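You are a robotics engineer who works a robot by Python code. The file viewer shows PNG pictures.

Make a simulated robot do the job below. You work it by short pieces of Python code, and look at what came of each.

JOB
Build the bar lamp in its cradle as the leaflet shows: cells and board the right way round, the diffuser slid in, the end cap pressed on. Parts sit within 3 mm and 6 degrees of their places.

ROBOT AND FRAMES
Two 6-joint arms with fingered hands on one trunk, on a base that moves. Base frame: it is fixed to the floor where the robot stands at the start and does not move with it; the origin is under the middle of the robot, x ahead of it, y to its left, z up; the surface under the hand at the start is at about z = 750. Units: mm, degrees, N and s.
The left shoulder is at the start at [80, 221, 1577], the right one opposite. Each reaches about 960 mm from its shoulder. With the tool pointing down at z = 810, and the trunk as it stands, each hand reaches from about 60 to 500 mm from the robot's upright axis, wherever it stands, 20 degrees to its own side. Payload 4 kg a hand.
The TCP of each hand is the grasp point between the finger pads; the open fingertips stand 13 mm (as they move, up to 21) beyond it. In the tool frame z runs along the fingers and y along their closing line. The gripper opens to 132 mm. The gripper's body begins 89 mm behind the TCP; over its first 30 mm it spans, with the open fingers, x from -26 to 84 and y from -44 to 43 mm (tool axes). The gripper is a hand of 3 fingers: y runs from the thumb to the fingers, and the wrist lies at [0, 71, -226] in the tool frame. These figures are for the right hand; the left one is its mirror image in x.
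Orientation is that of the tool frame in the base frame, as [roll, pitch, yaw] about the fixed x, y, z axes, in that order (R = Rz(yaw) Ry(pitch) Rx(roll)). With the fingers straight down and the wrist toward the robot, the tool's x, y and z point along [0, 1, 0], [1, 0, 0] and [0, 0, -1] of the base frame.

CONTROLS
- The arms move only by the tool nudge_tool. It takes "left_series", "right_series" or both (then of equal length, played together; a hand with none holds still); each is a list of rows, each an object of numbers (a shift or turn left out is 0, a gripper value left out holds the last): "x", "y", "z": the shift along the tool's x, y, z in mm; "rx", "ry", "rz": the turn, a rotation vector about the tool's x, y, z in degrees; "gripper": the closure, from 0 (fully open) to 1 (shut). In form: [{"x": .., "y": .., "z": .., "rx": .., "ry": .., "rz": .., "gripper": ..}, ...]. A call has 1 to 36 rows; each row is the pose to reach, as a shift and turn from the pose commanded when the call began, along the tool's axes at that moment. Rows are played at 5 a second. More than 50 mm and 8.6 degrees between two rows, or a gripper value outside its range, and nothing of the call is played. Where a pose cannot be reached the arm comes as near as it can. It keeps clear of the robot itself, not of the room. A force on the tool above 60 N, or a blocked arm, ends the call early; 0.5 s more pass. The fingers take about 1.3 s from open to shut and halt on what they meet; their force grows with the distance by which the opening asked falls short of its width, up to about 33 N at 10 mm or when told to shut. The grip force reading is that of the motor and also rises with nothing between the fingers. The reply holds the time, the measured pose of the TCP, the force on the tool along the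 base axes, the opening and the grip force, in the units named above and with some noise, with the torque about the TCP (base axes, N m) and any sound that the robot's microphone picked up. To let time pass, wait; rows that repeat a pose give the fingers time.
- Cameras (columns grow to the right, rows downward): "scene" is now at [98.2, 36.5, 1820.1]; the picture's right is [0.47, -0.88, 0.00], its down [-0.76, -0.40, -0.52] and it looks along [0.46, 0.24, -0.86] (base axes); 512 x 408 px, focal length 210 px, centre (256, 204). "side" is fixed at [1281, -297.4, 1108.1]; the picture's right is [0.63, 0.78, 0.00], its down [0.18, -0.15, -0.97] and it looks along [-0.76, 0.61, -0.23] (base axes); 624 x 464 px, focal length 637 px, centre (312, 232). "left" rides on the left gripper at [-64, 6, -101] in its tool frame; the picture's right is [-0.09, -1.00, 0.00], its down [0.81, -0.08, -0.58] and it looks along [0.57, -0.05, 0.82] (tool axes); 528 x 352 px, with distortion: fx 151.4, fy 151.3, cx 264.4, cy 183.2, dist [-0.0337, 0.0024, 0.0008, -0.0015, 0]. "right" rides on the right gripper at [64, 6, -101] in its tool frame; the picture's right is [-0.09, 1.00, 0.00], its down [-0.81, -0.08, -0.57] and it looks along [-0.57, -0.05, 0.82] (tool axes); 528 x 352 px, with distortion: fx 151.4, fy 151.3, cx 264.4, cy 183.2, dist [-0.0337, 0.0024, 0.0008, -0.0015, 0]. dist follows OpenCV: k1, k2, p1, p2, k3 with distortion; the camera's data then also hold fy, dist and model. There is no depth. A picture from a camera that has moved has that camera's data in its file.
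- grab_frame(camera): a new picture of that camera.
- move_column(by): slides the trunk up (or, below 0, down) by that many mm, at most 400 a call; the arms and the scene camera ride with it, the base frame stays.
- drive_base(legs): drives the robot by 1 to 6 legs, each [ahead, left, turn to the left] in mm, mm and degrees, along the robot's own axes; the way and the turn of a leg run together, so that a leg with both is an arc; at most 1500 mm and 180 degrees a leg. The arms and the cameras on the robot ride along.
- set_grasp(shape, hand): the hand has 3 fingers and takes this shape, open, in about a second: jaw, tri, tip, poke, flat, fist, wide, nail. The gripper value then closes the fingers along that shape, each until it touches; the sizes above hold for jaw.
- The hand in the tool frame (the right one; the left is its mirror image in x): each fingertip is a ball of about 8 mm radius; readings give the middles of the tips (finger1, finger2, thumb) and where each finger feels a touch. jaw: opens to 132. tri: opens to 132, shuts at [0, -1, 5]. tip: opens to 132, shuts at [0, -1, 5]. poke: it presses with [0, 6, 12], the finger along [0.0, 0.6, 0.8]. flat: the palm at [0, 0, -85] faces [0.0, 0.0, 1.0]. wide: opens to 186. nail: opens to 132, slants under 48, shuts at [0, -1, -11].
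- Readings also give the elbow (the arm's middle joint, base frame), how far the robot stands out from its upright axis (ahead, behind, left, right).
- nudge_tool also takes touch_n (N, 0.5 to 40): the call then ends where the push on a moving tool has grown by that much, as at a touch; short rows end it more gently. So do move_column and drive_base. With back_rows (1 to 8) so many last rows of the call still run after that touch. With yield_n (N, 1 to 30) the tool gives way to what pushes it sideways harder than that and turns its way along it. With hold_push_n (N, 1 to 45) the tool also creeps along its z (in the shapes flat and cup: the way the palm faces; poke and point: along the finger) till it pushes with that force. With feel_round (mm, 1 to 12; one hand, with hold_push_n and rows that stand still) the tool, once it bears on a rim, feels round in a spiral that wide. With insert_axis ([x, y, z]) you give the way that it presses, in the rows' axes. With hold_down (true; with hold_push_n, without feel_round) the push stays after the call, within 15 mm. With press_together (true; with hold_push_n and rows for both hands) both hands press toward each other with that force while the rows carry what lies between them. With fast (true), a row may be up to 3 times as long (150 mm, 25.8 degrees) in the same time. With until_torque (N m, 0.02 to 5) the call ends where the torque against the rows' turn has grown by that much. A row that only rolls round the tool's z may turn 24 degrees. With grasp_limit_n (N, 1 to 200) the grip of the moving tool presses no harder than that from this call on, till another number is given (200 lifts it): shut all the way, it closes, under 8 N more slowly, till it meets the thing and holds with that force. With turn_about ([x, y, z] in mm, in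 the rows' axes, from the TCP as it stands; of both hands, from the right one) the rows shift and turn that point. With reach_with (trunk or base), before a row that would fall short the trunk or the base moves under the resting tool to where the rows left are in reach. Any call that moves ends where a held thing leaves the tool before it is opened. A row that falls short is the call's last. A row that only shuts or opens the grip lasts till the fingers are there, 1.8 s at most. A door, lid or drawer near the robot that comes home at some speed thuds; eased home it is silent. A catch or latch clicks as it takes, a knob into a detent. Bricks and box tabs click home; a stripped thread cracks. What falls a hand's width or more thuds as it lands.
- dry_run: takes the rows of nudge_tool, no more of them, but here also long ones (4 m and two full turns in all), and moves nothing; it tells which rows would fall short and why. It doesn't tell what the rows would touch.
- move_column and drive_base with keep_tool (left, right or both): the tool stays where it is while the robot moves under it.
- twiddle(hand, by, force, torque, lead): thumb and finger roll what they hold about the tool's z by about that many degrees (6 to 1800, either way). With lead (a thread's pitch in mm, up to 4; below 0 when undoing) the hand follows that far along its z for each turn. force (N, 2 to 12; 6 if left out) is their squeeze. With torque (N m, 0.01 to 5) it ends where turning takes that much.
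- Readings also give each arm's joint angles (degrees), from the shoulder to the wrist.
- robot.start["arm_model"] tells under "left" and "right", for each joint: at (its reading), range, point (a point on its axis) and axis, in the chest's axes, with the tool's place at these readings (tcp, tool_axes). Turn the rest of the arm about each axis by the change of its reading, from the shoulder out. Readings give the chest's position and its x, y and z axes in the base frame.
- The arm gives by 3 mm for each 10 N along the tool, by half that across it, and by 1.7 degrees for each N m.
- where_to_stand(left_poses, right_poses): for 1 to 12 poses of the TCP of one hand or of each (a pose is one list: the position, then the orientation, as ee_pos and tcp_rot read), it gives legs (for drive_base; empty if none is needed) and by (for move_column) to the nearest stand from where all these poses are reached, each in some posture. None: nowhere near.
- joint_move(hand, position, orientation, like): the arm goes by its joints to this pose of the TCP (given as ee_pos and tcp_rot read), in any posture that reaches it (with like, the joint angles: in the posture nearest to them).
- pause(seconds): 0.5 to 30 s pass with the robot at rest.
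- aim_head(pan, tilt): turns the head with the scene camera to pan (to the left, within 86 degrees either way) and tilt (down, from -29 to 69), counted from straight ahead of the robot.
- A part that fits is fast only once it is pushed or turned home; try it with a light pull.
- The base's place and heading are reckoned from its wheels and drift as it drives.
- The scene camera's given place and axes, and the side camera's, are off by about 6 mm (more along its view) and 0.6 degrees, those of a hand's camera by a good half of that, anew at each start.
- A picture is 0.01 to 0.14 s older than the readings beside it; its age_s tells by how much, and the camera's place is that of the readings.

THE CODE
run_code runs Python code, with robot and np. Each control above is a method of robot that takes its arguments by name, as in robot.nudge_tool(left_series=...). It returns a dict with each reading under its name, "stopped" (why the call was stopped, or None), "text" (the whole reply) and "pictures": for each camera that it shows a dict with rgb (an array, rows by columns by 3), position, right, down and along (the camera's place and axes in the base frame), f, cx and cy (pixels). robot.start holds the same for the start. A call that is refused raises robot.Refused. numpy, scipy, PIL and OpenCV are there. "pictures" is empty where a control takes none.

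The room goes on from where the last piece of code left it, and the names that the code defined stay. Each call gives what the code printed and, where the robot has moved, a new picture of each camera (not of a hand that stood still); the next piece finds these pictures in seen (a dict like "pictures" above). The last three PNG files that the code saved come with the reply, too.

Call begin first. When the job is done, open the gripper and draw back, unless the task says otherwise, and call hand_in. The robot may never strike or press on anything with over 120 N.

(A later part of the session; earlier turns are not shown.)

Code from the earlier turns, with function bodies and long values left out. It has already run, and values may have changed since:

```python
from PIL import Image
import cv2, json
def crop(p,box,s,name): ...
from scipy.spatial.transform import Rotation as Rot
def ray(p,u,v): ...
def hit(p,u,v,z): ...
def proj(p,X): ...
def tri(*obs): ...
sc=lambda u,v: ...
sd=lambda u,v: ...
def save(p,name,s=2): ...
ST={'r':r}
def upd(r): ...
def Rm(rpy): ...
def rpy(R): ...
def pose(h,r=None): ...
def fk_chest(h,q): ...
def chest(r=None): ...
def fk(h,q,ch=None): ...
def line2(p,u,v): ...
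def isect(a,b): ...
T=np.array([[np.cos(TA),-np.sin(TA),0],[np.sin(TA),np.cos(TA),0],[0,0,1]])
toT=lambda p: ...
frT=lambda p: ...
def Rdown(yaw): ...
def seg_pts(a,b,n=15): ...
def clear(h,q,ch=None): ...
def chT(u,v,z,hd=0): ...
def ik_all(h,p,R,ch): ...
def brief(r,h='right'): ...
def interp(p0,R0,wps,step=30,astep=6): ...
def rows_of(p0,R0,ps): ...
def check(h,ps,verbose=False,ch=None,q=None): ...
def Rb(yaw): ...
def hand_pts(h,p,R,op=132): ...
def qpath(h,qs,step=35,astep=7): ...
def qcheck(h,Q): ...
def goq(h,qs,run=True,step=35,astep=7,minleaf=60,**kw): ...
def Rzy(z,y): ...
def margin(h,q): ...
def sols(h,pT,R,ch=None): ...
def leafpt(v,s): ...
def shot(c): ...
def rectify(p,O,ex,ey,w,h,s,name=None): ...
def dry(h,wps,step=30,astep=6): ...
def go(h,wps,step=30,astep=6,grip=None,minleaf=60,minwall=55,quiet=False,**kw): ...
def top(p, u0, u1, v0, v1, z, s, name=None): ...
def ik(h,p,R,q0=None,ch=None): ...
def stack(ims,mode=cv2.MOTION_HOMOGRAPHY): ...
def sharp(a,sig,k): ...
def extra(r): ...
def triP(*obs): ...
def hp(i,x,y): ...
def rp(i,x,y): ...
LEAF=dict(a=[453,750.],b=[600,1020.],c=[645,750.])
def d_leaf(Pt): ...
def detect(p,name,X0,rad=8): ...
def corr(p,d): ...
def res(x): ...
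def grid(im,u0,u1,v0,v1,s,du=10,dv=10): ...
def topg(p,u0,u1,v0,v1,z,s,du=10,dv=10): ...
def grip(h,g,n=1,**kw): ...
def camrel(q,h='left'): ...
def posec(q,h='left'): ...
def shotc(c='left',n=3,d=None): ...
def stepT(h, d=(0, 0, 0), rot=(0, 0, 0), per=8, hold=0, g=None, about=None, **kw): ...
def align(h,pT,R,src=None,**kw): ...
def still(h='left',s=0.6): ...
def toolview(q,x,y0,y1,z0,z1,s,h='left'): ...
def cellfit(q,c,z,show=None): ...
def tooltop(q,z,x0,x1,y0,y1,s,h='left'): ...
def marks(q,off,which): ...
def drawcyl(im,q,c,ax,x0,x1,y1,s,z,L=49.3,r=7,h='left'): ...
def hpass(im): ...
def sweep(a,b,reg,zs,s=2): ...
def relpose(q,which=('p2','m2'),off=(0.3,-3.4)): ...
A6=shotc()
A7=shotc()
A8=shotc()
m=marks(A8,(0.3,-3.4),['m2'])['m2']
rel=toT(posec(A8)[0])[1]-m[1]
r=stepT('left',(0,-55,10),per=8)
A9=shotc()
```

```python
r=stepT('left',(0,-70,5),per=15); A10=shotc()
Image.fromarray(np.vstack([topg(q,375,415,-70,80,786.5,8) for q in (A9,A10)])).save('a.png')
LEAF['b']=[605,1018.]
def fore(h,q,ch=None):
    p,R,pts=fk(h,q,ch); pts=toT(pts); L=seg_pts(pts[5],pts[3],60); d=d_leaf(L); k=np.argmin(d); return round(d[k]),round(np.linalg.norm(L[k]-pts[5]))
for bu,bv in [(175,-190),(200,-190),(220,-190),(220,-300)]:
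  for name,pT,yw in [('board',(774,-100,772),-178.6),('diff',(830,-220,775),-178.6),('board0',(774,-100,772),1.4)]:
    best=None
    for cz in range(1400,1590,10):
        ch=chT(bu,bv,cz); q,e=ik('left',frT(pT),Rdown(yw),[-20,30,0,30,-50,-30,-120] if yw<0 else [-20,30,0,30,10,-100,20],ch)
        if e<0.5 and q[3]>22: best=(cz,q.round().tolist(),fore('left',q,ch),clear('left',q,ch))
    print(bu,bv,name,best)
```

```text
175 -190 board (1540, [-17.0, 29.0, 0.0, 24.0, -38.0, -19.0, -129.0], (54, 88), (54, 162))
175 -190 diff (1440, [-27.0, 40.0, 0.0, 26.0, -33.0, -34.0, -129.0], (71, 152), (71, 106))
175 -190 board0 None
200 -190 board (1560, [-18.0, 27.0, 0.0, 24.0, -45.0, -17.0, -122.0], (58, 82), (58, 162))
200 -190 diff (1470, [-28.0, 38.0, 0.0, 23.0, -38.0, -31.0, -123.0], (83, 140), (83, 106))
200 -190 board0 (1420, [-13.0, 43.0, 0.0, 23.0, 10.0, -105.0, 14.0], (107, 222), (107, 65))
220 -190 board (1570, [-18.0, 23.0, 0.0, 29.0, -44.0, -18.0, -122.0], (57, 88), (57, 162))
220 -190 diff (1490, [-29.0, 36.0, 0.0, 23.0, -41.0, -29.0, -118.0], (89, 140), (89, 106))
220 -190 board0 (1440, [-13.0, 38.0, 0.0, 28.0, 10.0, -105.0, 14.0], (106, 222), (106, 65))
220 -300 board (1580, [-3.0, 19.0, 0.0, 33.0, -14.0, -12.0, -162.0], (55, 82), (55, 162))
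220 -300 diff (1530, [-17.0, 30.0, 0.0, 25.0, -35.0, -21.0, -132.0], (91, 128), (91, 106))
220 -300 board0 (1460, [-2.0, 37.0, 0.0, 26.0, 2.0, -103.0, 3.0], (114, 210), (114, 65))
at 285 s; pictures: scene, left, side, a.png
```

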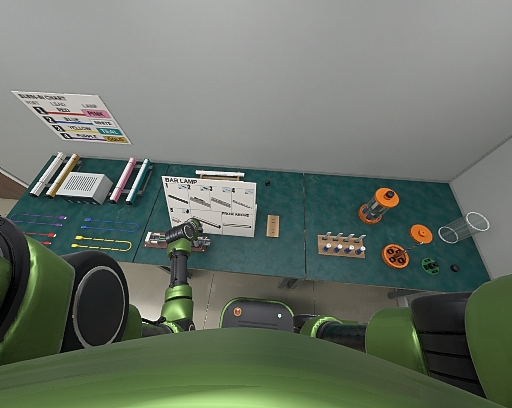

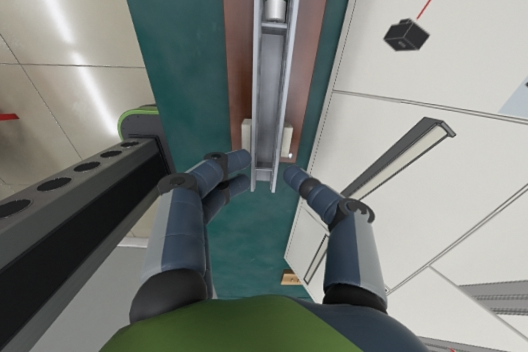

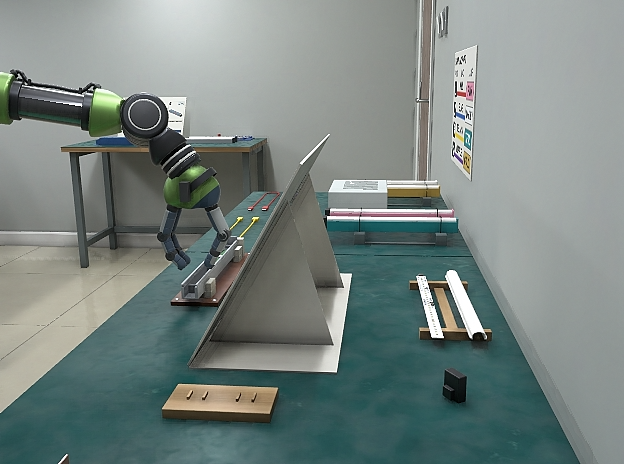

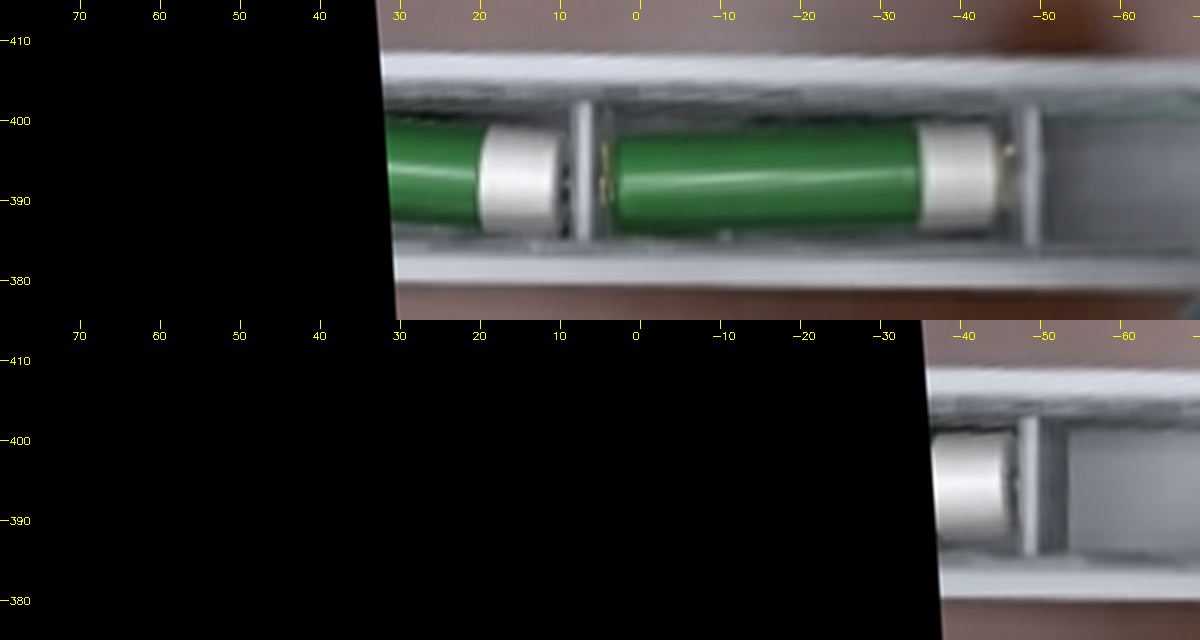

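```python
r=go('left',[(frT((392,-20,835)),Rdown(140)),(frT((390,45,830)),Rdown(80)),(frT((390,45,830)),Rdown(45))],quiet=True)
r=go('left',[(frT((390,45,830)),Rdown(-20)),(frT((400,0,850)),Rdown(-90))],quiet=True)
r=upd(robot.move_column(by=55))
Rl=Rzy([0.35,0,-0.94],[0,-1,0])
r=go('left',[(frT((470,-100,1000)),Rl),(frT((560,-250,1085)),Rl)])
r=upd(robot.drive_base(legs=[[0,245,0]])); print(toT([*r['robot x, y, heading'][:2],0]),r['robot x, y, heading'],r['stopped']); extra(r)
r=upd(robot.aim_head(pan=0,tilt=60)); save(shot('scene'),'a.png')
```

```text
{'err': 0.0, 'leaf': 213, 'wall': 410, 'dq': 4, 'q': [-12.0, 10.0, 0.0, 100.0, -44.0, -97.0, -82.0], 'hleaf': 60, 'hu': 588}
left T [ 557.62 -252.44 1086.8 ] rpyT [-179.9  -20.4   -0.1] F [0.  0.  0.2] op 26.0 gf 0.1 q [-12.7, 9.0, 0.0, 101.7, -44.0, -98.1, -81.5] stop None
[ -17.75 -199.76    0.  ] [128.7, -153.8, 45.1] None
at 303 s; pictures: scene, right, left, side, a.png
```

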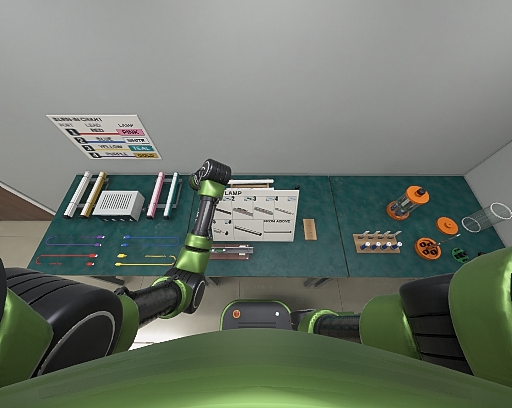

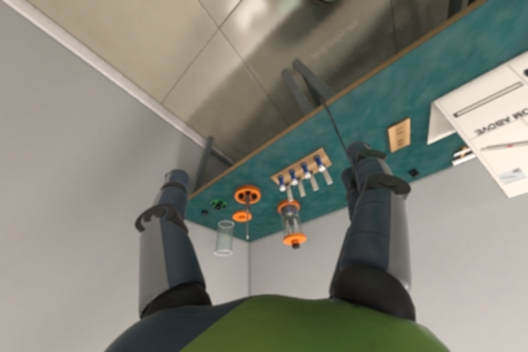

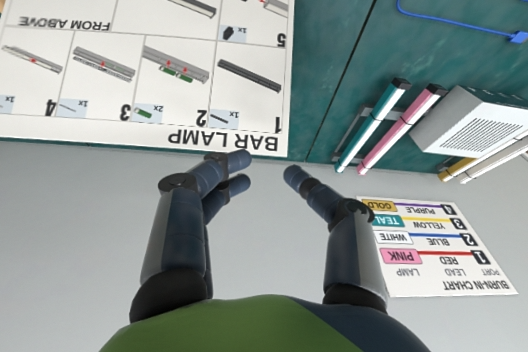

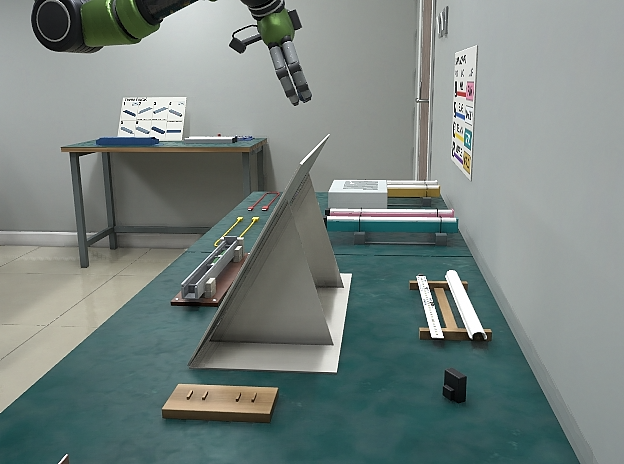

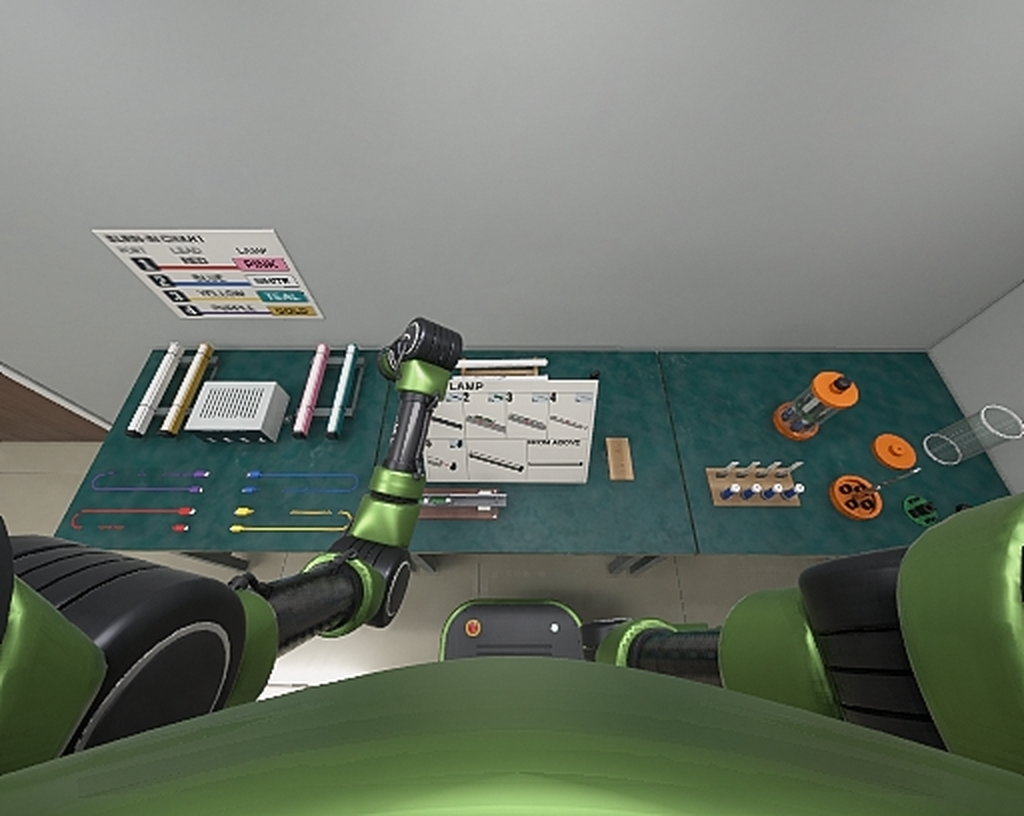

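```python
r=upd(robot.drive_base(legs=[[210,0,0]],touch_n=8)); print(toT([*r['robot x, y, heading'][:2],0]),r['robot x, y, heading'],r['stopped']); extra(r); brief(r,'left'); print(r['chest position'])
wps=[(frT((780,-60,1000)),Rdown(-125)),(frT((790,-100,930)),Rdown(-178.6)),(frT((778,-100,850)),Rdown(-178.6))]
print(check('left',interp(*pose('left'),wps),True)); print(dry('left',wps)['text'])
```

```text
[ 193.04 -206.33    0.  ] [282.4, -9.4, 45.0] None
left T [ 772.58   -3.82 1086.  ] rpyT [-179.8  -20.4    0. ] F [ 0.14  0.28 -0.9 ] op 26.0 gf 0.1 q [-12.6, 9.0, 0.0, 101.7, -43.9, -98.0, -81.5] stop None
[282.4, -6.1, 1576.3]
[ 774.  -12. 1074.] [-13.  10.   0.  98. -43. -95. -86.] 0.0 (243, 190)
[ 775.  -20. 1061.] [-13.  11.   0.  96. -42. -93. -89.] 0.0 (237, 183)
[ 776.  -28. 1049.] [-14.  12.   0.  93. -41. -91. -93.] 0.0 (231, 176)
[ 777.  -36. 1037.] [-14.  13.   0.  90. -40. -89. -97.] 0.0 (225, 168)
[ 778.  -44. 1025.] [ -15.   14.    0.   87.  -39.  -87. -101.] 0.0 (220, 160)
[ 779.  -52. 1012.] [ -15.   15.    0.   83.  -39.  -85. -105.] 0.0 (214, 153)
[ 780.  -60. 1000.] [ -16.   17.    0.   79.  -38.  -82. -109.] 0.0 (209, 145)
[781. -64. 992.] [ -16.   16.    0.   79.  -36.  -78. -113.] 0.0 (203, 146)
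[782. -69. 984.] [ -16.   15.    0.   79.  -35.  -74. -117.] 0.0 (198, 147)
[783. -73. 977.] [ -16.   15.    0.   78.  -33.  -70. -121.] 0.0 (192, 147)
[784. -78. 969.] [ -16.   14.    0.   77.  -31.  -65. -126.] 0.0 (186, 148)
[786. -82. 961.] [ -16.   14.    0.   77.  -29.  -61. -132.] 0.0 (180, 148)
[787. -87. 953.] [ -16.   14.    0.   76.  -26.  -57. -137.] 0.0 (174, 148)
[788. -91. 946.] [ -15.   13.    0.   74.  -22.  -54. -144.] 0.0 (169, 147)
[789. -96. 938.] [ -15.   14.    0.   73.  -18.  -50. -150.] 0.0 (163, 147)
[ 790. -100.  930.] [ -15.   14.    0.   71.  -14.  -47. -158.] 0.0 (158, 146)
[ 786. -100.  903.] [ -15.   14.    0.   66.  -15.  -43. -156.] 0.0 (138, 150)
[ 782. -100.  877.] [ -15.   15.    0.   60.  -17.  -38. -154.] 0.0 (117, 154)
[ 778. -100.  850.] [ -15.   17.    0.   53.  -19.  -33. -151.] 0.0 (98, 158)
{'err': np.float64(0.0), 'leaf': np.int64(98), 'wall': np.int64(145), 'dq': 8, 'q': array([ -15.,   17.,    0.,   53.,  -19.,  -33., -151.])}
every row is in reach
left fingertips at the last pose, as now bent (base frame): [[597.0, 473.0, 845.0], [615.0, 456.0, 845.0], [636.0, 496.0, 845.0]]
at 308 s; pictures: scene, right, left, side
```

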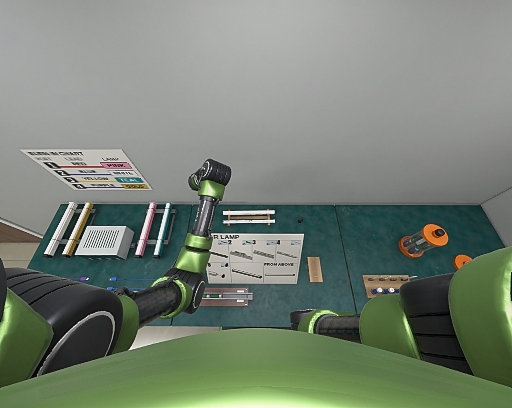

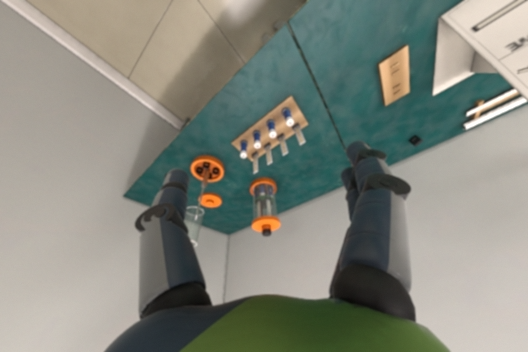

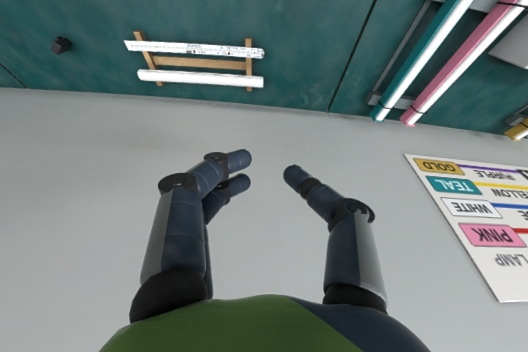

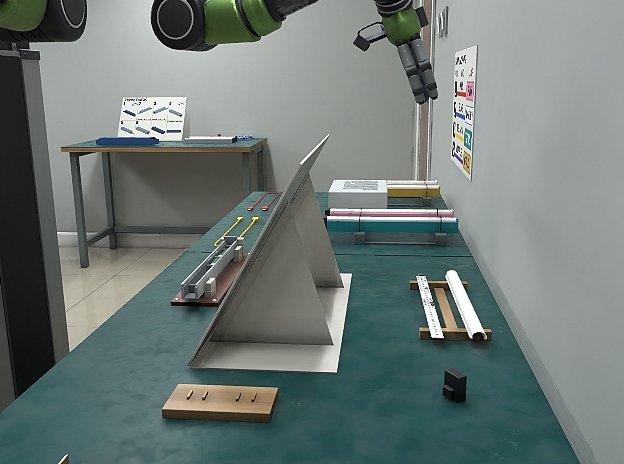

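```python
r=go('left',wps)
B1=shotc()
r=go('left',[(frT((778,-170,850)),Rdown(-178.6))],quiet=True); B2=shotc()
r=go('left',[(frT((778,-100,815)),Rdown(-178.6))]); B3=shotc()
Image.fromarray(np.vstack([topg(q,745,855,-320,10,768,4) for q in (B1,B2,B3)])).save('a.png')
sp=shot('side'); crop(sp,(260,40,480,300),4,'b.png')
```

```text
{'err': 0.0, 'leaf': 98, 'wall': 145, 'dq': 8, 'q': [-15.0, 17.0, 0.0, 53.0, -19.0, -33.0, -151.0], 'hleaf': 122, 'hu': 839}
left T [776.26 -98.29 849.9 ] rpyT [179.8  -0.3 -88.8] F [-0.21 -0.64 -0.2 ] op 26.0 gf 0.2 q [-15.3, 15.6, 0.0, 55.0, -18.9, -33.3, -151.1] stop None
{'err': 0.0, 'leaf': 80, 'wall': 157, 'dq': 4, 'q': [-15.0, 22.0, 0.0, 38.0, -27.0, -24.0, -142.0], 'hleaf': 115, 'hu': 825}
left T [ 777.04 -101.75  815.9 ] rpyT [-179.9    0.2  -88.2] F [-0.92  0.35 -0.1 ] op 26.0 gf 0.0 q [-16.0, 20.0, 0.0, 41.8, -27.5, -25.6, -141.3] stop None
at 317 s; pictures: scene, left, side, a.png, b.png
```

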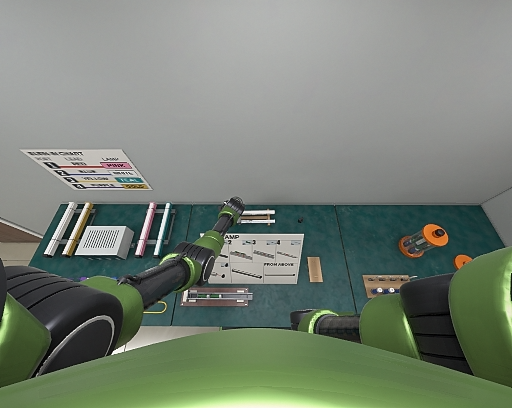

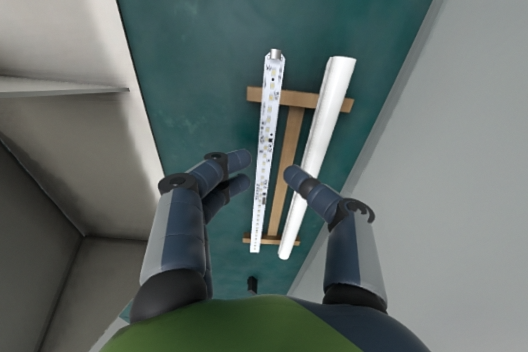

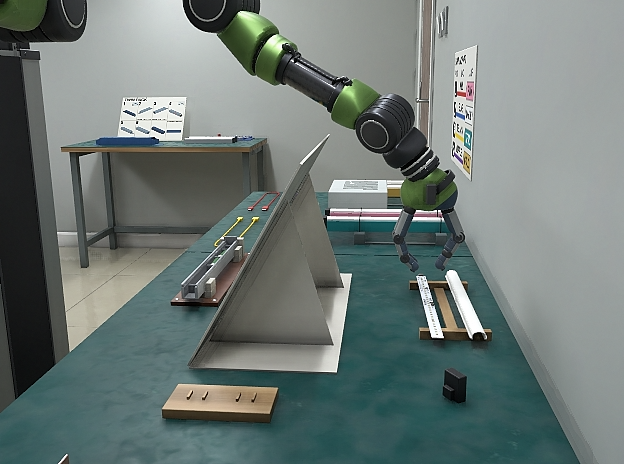

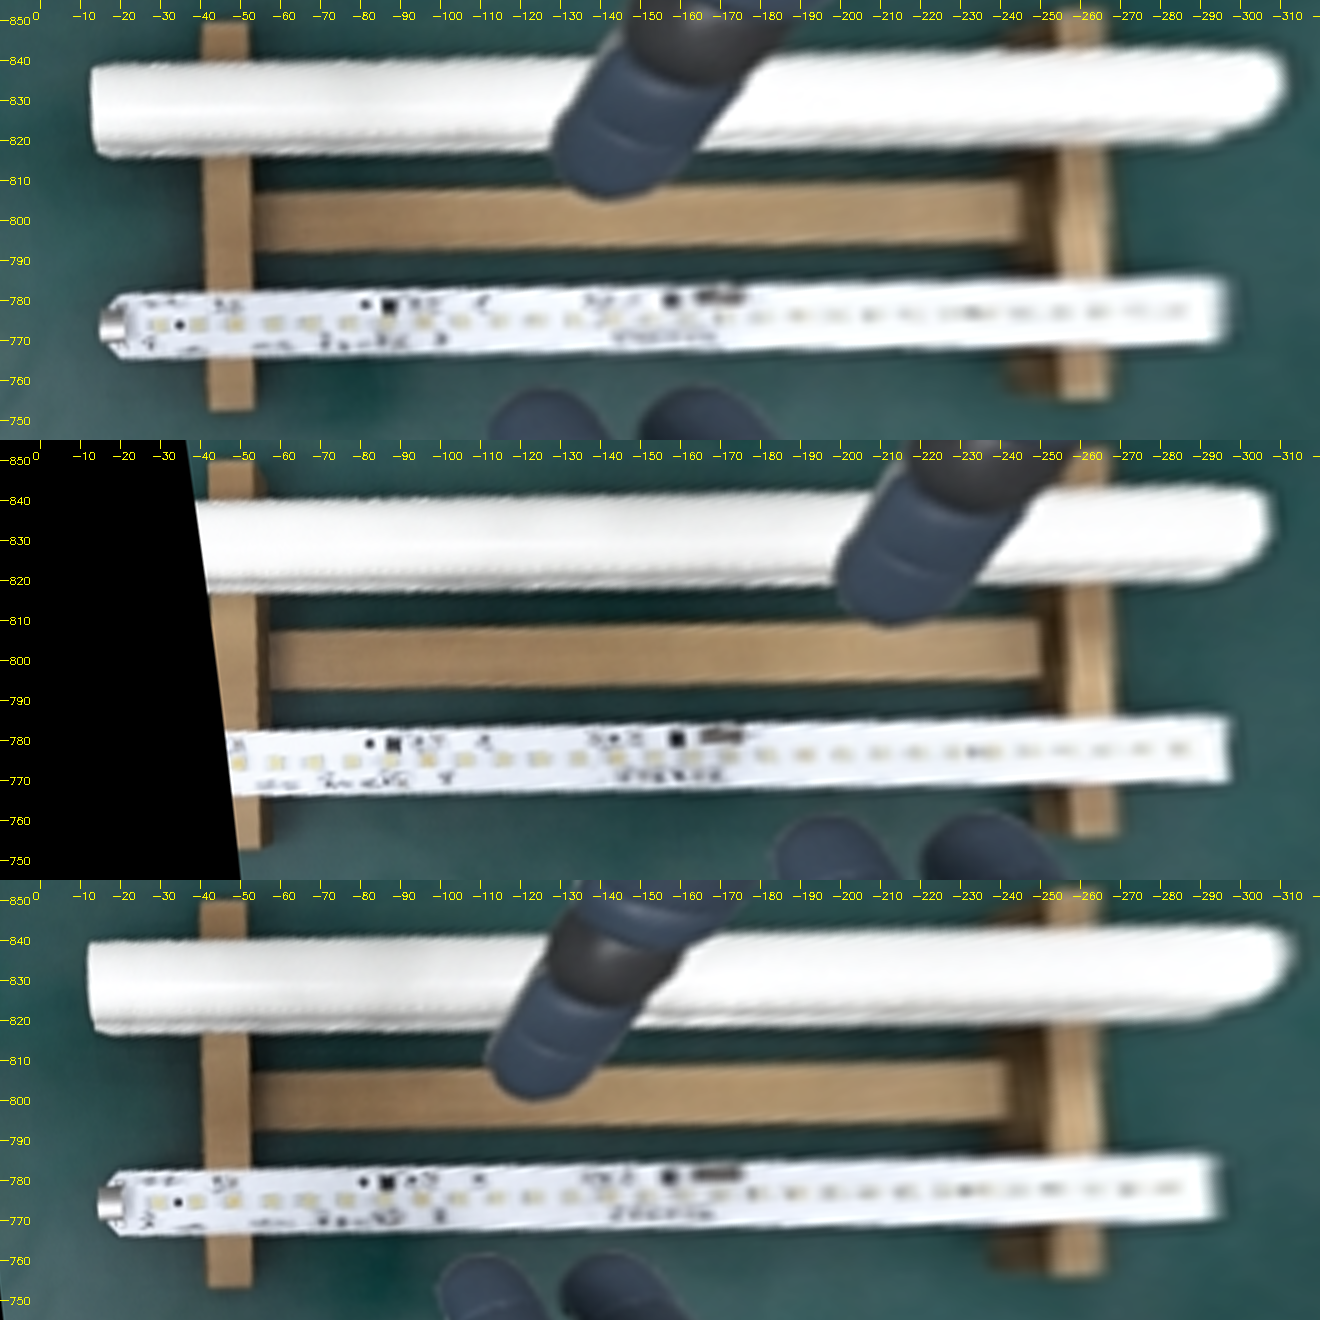

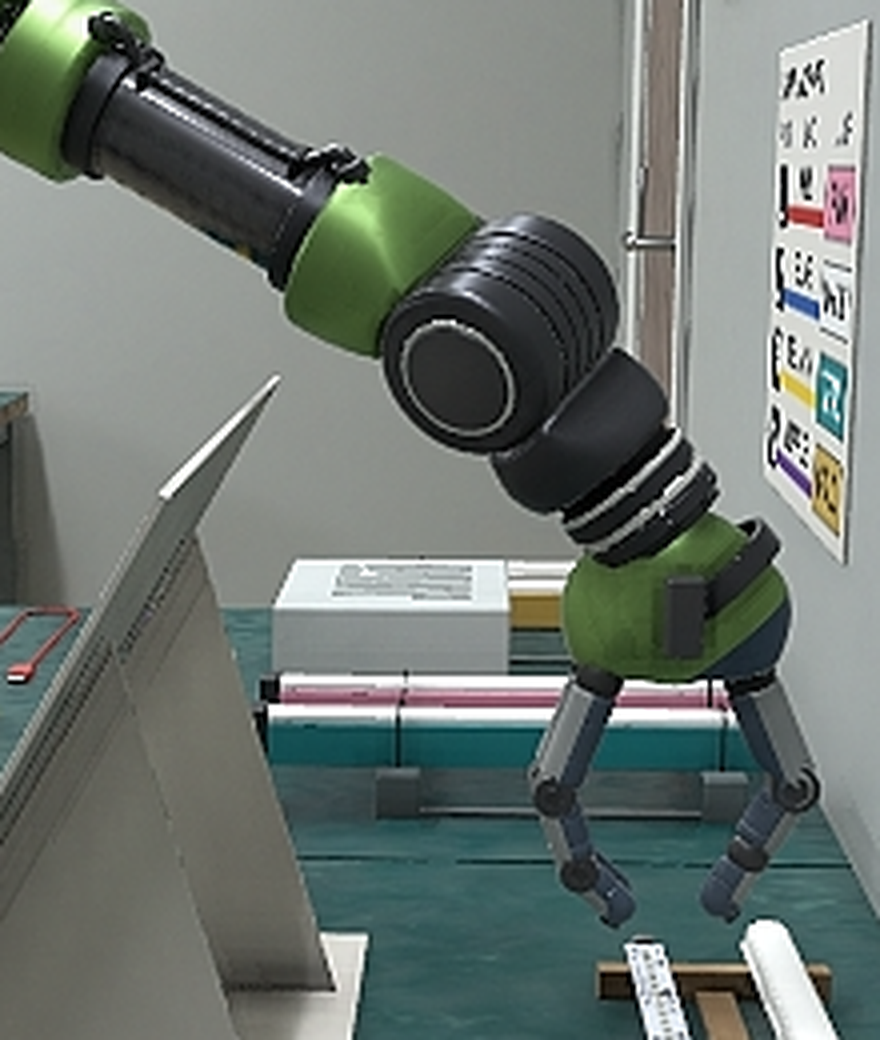

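```python
def Rt(yaw,tilt_u=0,tilt_v=0):
    # tilt_u>0: top of the hand leans to +u ; tilt_v>0: top leans to +v
    return Rot.from_rotvec(frT([-np.radians(tilt_v),np.radians(tilt_u),0])).as_matrix()@Rdown(yaw)
c0,A0=chest(); print(c0,'now',fore('left',ST['r']['left_joint angles']))
for du in (0,25):
  for tl in (0,3):
    for cz in (1540,1555,1570,1585):
        ch=(np.r_[c0[:2],cz]+frT([du,0,0]),A0); q,e=ik('left',frT((775,-100,772)),Rt(-179,tl),None,ch); print(du,tl,cz,q.round(),round(e,1),fore('left',q,ch))
def lineedges(q,u0,u1,vs,z,thr=None,s=8,w=6):
    # sub-pixel edges of a bright strip, for each v
    out=[]
    for v in vs:
        im=top(q,u0,u1,v-w/2,v+w/2,z,s).astype(float); g=im.min(2).mean(1); U=u1-(np.arange(len(g))+.5)/s
        d=np.gradient(cv2.GaussianBlur(g[:,None],(0,0),2)[:,0])
        def pk(d):
            k=np.argmax(d); a=max(k-10,0); ww=np.clip(d[a:k+11]-0.3*d[k],0,None); return (ww*U[a:k+11]).sum()/ww.sum()
        out.append((v,pk(d),pk(-d)))
    return np.array(out)
for q in (B1,B2,B3):
    E=lineedges(q,762,790,[-60,-75,-120,-130,-190,-205,-220,-280],768); c=np.polyfit(E[:,0],E[:,1:].mean(1),1); print('angle',-np.degrees(c[0]),'u at -100',np.polyval(c,-100),'w',(E[:,1]-E[:,2]).round(1))
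def bp(i,x,y): return ((B1,B2,B3)[i],(855-(y-440*i)/4,10-x/4,768))
print(triP(bp(0,672,301),bp(1,678,739),bp(2,669,1177)),triP(bp(0,389,306),bp(1,394,744),bp(2,387,1183)))
print(triP(bp(0,1225,310),bp(1,1230,749),bp(2,1218,1188)))
```

```text
[ 281.7   -5.9 1576.8] now (77, 64)
0 0 1540 [ -15.   22.    0.   36.  -28.  -22. -141.] 0.0 (46, 93)
0 0 1555 [ -15.   27.    0.   25.  -39.  -16. -130.] 0.0 (57, 88)
0 0 1570 [ -15.   32.    0.   12.  -63.  -11. -105.] 7.1 (66, 70)
0 0 1585 [-15.  31.   0.  12. -70. -11. -98.] 18.5 (65, 58)
0 3 1540 [ -15.   25.    0.   32.  -24.  -23. -145.] 0.0 (58, 99)
0 3 1555 [ -15.   34.    0.   12.  -43.  -14. -125.] 0.3 (76, 82)
0 3 1570 [ -15.   33.    0.   12.  -48.  -13. -120.] 11.3 (75, 70)
0 3 1585 [ -15.   32.    0.   12.  -53.  -11. -115.] 22.5 (74, 58)
25 0 1540 [ -16.   16.    0.   46.  -26.  -26. -143.] 0.0 (41, 93)
25 0 1555 [ -16.   19.    0.   39.  -30.  -22. -138.] 0.0 (48, 93)
25 0 1570 [ -16.   23.    0.   28.  -41.  -17. -127.] 0.0 (57, 88)
25 0 1585 [-16.  30.   0.  12. -73. -11. -94.] 4.7 (69, 70)
25 3 1540 [ -16.   18.    0.   43.  -22.  -28. -147.] 0.0 (51, 105)
25 3 1555 [ -16.   21.    0.   35.  -26.  -23. -143.] 0.0 (59, 99)
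25 3 1570 [ -16.   27.    0.   23.  -36.  -17. -131.] 0.0 (71, 88)
25 3 1585 [ -16.   31.    0.   12.  -56.  -12. -111.] 8.5 (79, 70)
angle 0.8510591008411241 u at -100 774.555294914966 w [16.5 16.6 15.8 16.  15.8 16.2 16.5 16.7]
angle 0.9142868789066994 u at -100 774.8790951291357 w [16.2 16.4 16.3 16.3 16.3 16.3 15.9 16. ]
angle 0.8021602853295983 u at -100 775.2701912456382 w [16.3 16.2 15.8 15.9 16.1 16.1 16.1 16.8]
(array([ 780.56, -160.69,  763.81]), [0.5, 0.1, 0.6]) (array([779.16, -88.14, 764.32]), [0.5, 0.0, 0.4])
(array([ 778.  , -301.94,  763.75]), [0.3, 0.1, 0.3])
at 317 s; pictures: none, as the robot has not moved
```

```python
r=grip('left',0.89)
r=still()
Rg=Rt(-179.15,2.5)
r=align('left',(788,-108,815),Rg,per=5)
r=upd(robot.move_column(by=-28,touch_n=3)); brief(r,'left'); print(r['chest position'],fore('left',r['left_joint angles']),r['left_fingertips'])
crop(shot('side'),(260,40,480,300),4,'a.png')
r=stepT('left',(0,0,-13),per=0.5,touch_n=1.8); brief(r,'left'); print(r['chest position'],fore('left',r['left_joint angles']),r['left_fingertips'])
B4=shotc(); print(toT(posec(B4)[0])); extra(ST['r'])
crop(shot('side'),(260,60,480,320),4,'b.png')
```

```text
left T [ 777.32 -101.89  816.  ] rpyT [-179.9    0.4  -88.2] F [-0.    0.42 -0.5 ] op 14.5 gf 0.1 q [-16.0, 20.1, 0.0, 41.7, -27.7, -25.6, -141.2] stop None
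left T [ 788.42 -105.78  787.7 ] rpyT [177.6   0.  -89.2] F [ 0.21  0.21 -0.1 ] op 14.5 gf 0.2 q [-15.6, 26.0, 0.0, 32.0, -25.4, -23.4, -143.4] stop None
[282.2, -5.6, 1550.3] (74, 93) [[-12.0, 14.6, 5.6], [12.1, 15.0, 4.9], [-0.1, -16.4, 4.2]]
  > stopped in row 18 (left hand): the force on the tool changed by as much as was asked; the commanded pose now lies on the row's line, as far along as the tool got
left T [ 788.42 -106.63  780.5 ] rpyT [177.6   0.  -89.2] F [-0.21  0.78  0.8 ] op 15.0 gf 0.1 q [-15.5, 28.3, 0.0, 26.5, -28.9, -20.5, -139.7] stop stopped in row 18 (left hand): the force on the tool changed by as much as was asked; the commanded pose now lies on the row's line, as far along as the tool got
[283.0, -4.9, 1549.3] (75, 93) [[-12.0, 14.6, 5.6], [12.1, 15.0, 4.9], [-0.1, -16.4, 4.2]]
[ 788.11 -106.52  779.92]
  > left_mean force: [0.23, -0.03, 0.37]
  > right_mean force: [-0.11, 0.03, -0.01]
at 327 s; pictures: scene, right, left, side, a.png, b.png
```

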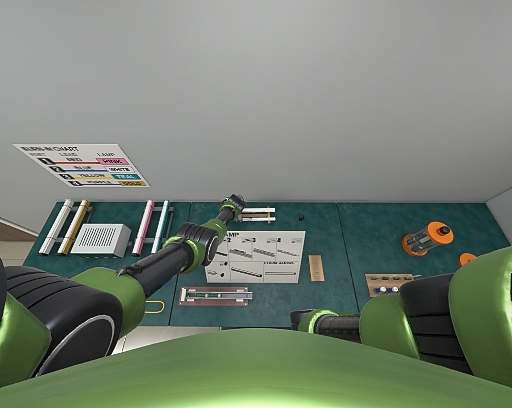

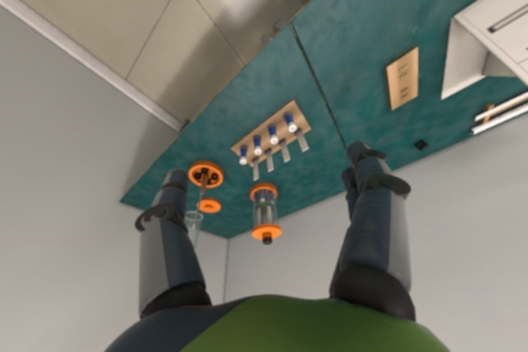

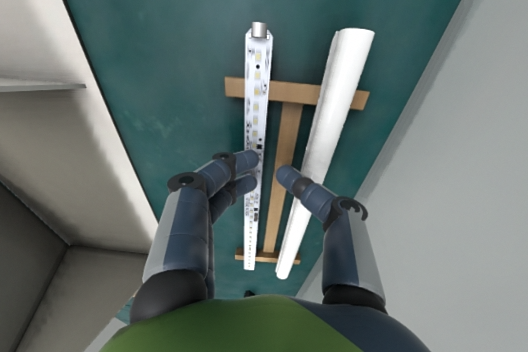

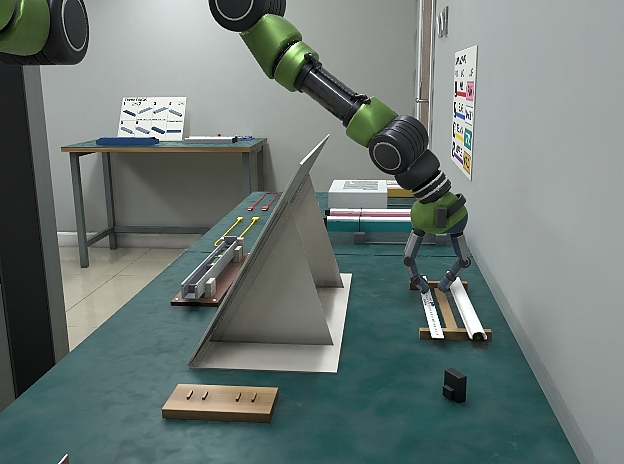

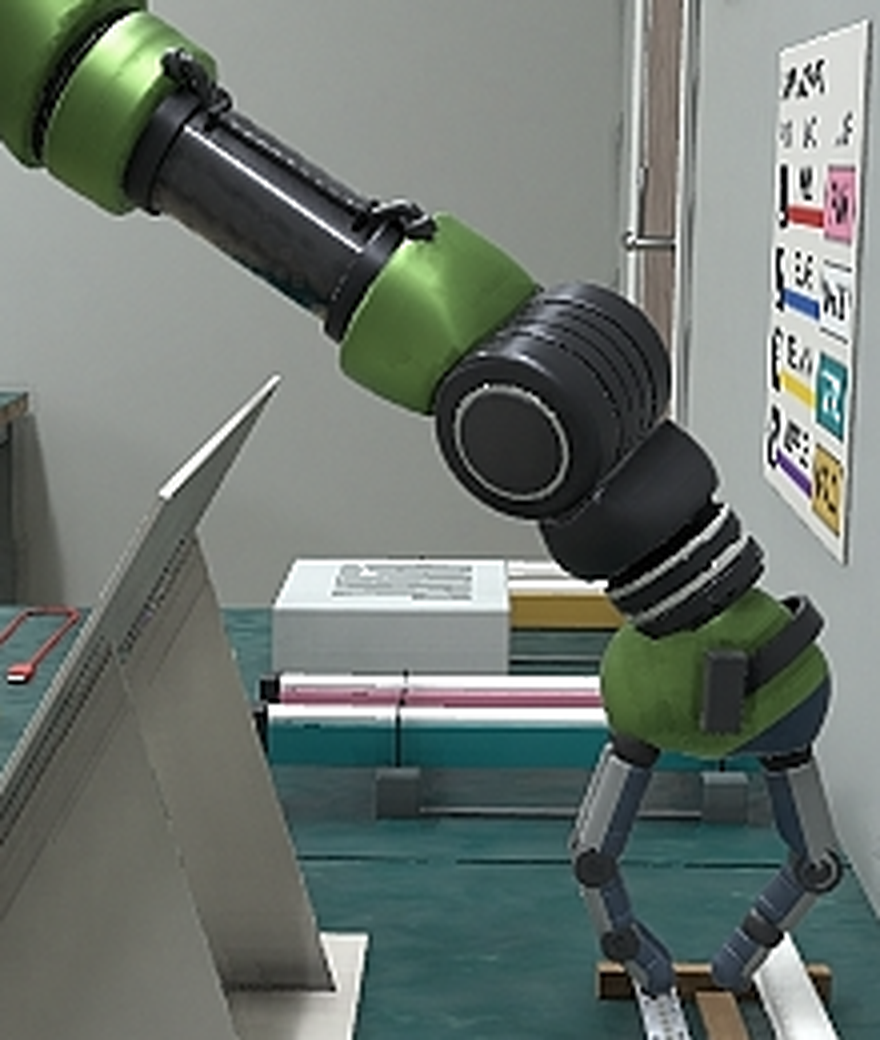

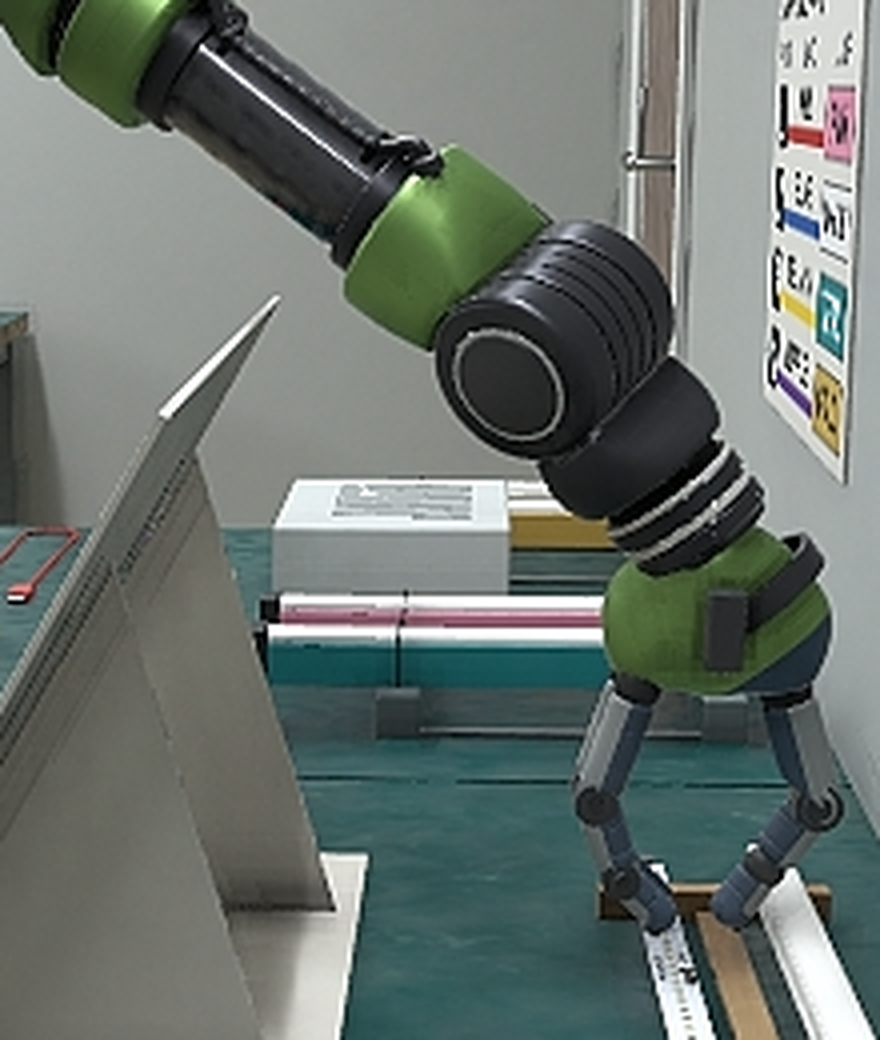

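```python
r=stepT('left',(0,0,5),per=2.5); r=grip('left',0.82); r=still(); print(r['left_fingertips'])
r=stepT('left',(-13.6,6,0),per=4,hold=1)
B5=shotc(); p,R=posec(B5); print(toT(p),rpy(T.T@R))
E=lineedges(B5,762,790,[-30,-60,-75,-190,-205,-220,-280],765.3); print(E); c=np.polyfit(E[:,0],E[:,1:].mean(1),1); print('angle',-np.degrees(c[0]),'u at tcp',np.polyval(c,toT(p)[1]))
Image.fromarray(topg(B5,745,855,-320,10,765.3,4)).save('a.png')
```

```text
left T [ 788.28 -108.05  784.7 ] rpyT [177.6   0.  -89.2] F [-0.    0.42  0.6 ] op 24.0 gf 0.0 q [-15.6, 26.5, 0.0, 30.9, -26.0, -22.8, -142.8] stop None
[[-12.1, 20.2, 5.3], [12.5, 20.9, 5.6], [-0.1, -21.9, 3.6]]
[ 775.49 -100.48  784.8 ] [177.7   -0.13 -89.2 ]
[[ -30.    783.21  766.91]
 [ -60.    783.65  767.31]
 [ -75.    783.99  767.48]
 [-190.    785.6   769.58]
 [-205.    785.8   769.42]
 [-220.    786.02  769.95]
 [-280.    787.34  770.6 ]]
angle 0.8900379812207603 u at tcp 776.1261506709915
at 331 s; pictures: scene, left, side, a.png
```

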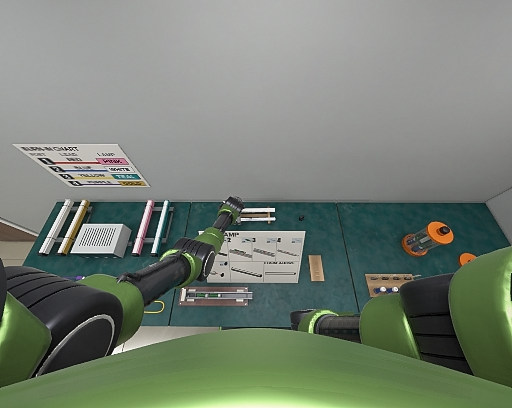

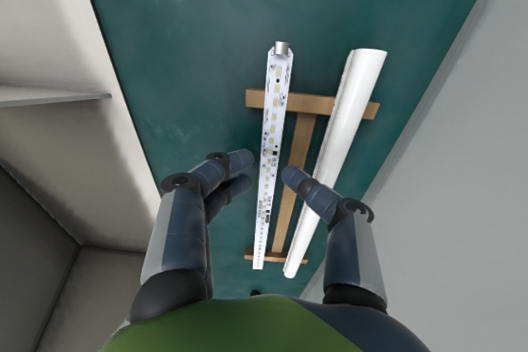

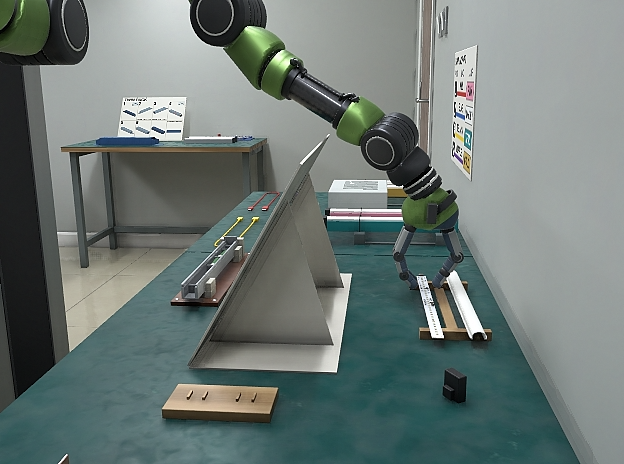

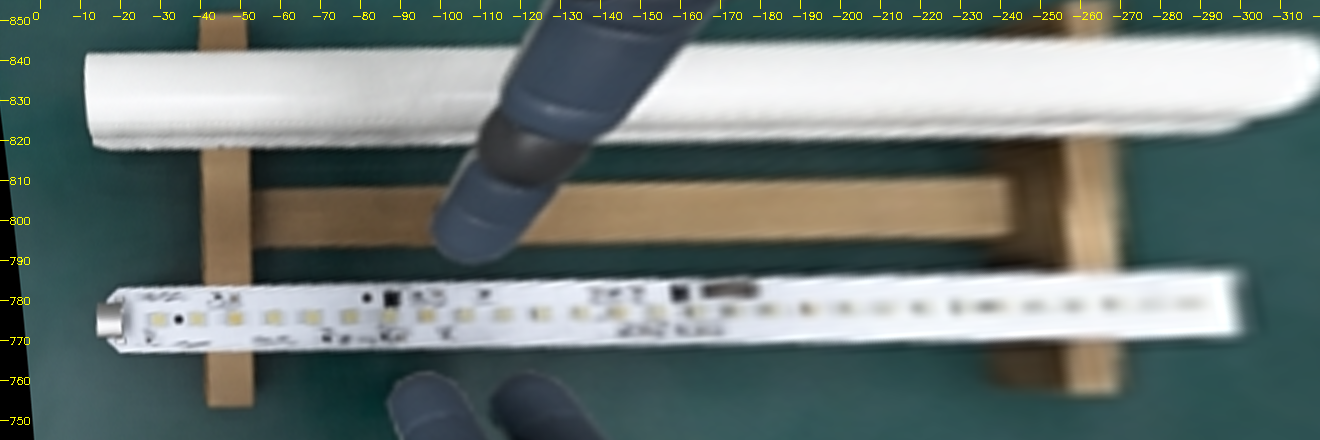

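```python
r=stepT('left',(0,0,-10),per=2,touch_n=2.5); brief(r,'left')
r=stepT('left',(0,0,-5.6),per=0.5,hold=1,touch_n=2); brief(r,'left'); print(r['chest position'],fore('left',r['left_joint angles']),r['left_fingertips'])
B6=shotc(); print(toT(posec(B6)[0]),rpy(T.T@posec(B6)[1])); extra(ST['r'])
crop(shot('side'),(260,60,480,320),4,'b.png')
Image.fromarray(topg(B6,745,825,-160,0,765.3,8)).save('a.png')
```

```text
left T [ 774.92 -100.34  776.1 ] rpyT [177.6   0.  -89.2] F [0.64 0.21 0.1 ] op 24.0 gf 0.0 q [-15.3, 24.3, 0.0, 32.5, -26.2, -22.1, -142.8] stop None
  > left_touch: [-, -, [-0.8, -21.7, 14.7]]
  > stopped in row 13 (left hand): the force on the tool changed by as much as was asked; the commanded pose now lies on the row's line, as far along as the tool got
left T [774.49 -99.77 771.2 ] rpyT [177.8  -0.1 -89.3] F [ 0.28 -1.41  2.4 ] op 22.3 gf 0.0 q [-15.3, 25.5, 0.0, 29.5, -28.4, -20.5, -140.4] stop stopped in row 13 (left hand): the force on the tool changed by as much as was asked; the commanded pose now lies on the row's line, as far along as the tool got
[282.8, -5.2, 1549.3] (58, 93) [[-12.1, 20.2, 5.3], [12.5, 20.9, 5.6], [-0.1, -21.9, 3.6]]
[ 774.09 -100.38  771.91] [177.77  -0.17 -89.19]
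  > left_mean force: [-0.3, 0.47, 2.31]
  > left_touch: [-, -, [0.0, -21.9, 14.2]]
  > right_mean force: [0.2, -0.04, 0.07]
at 336 s; pictures: scene, left, side, b.png, a.png
```

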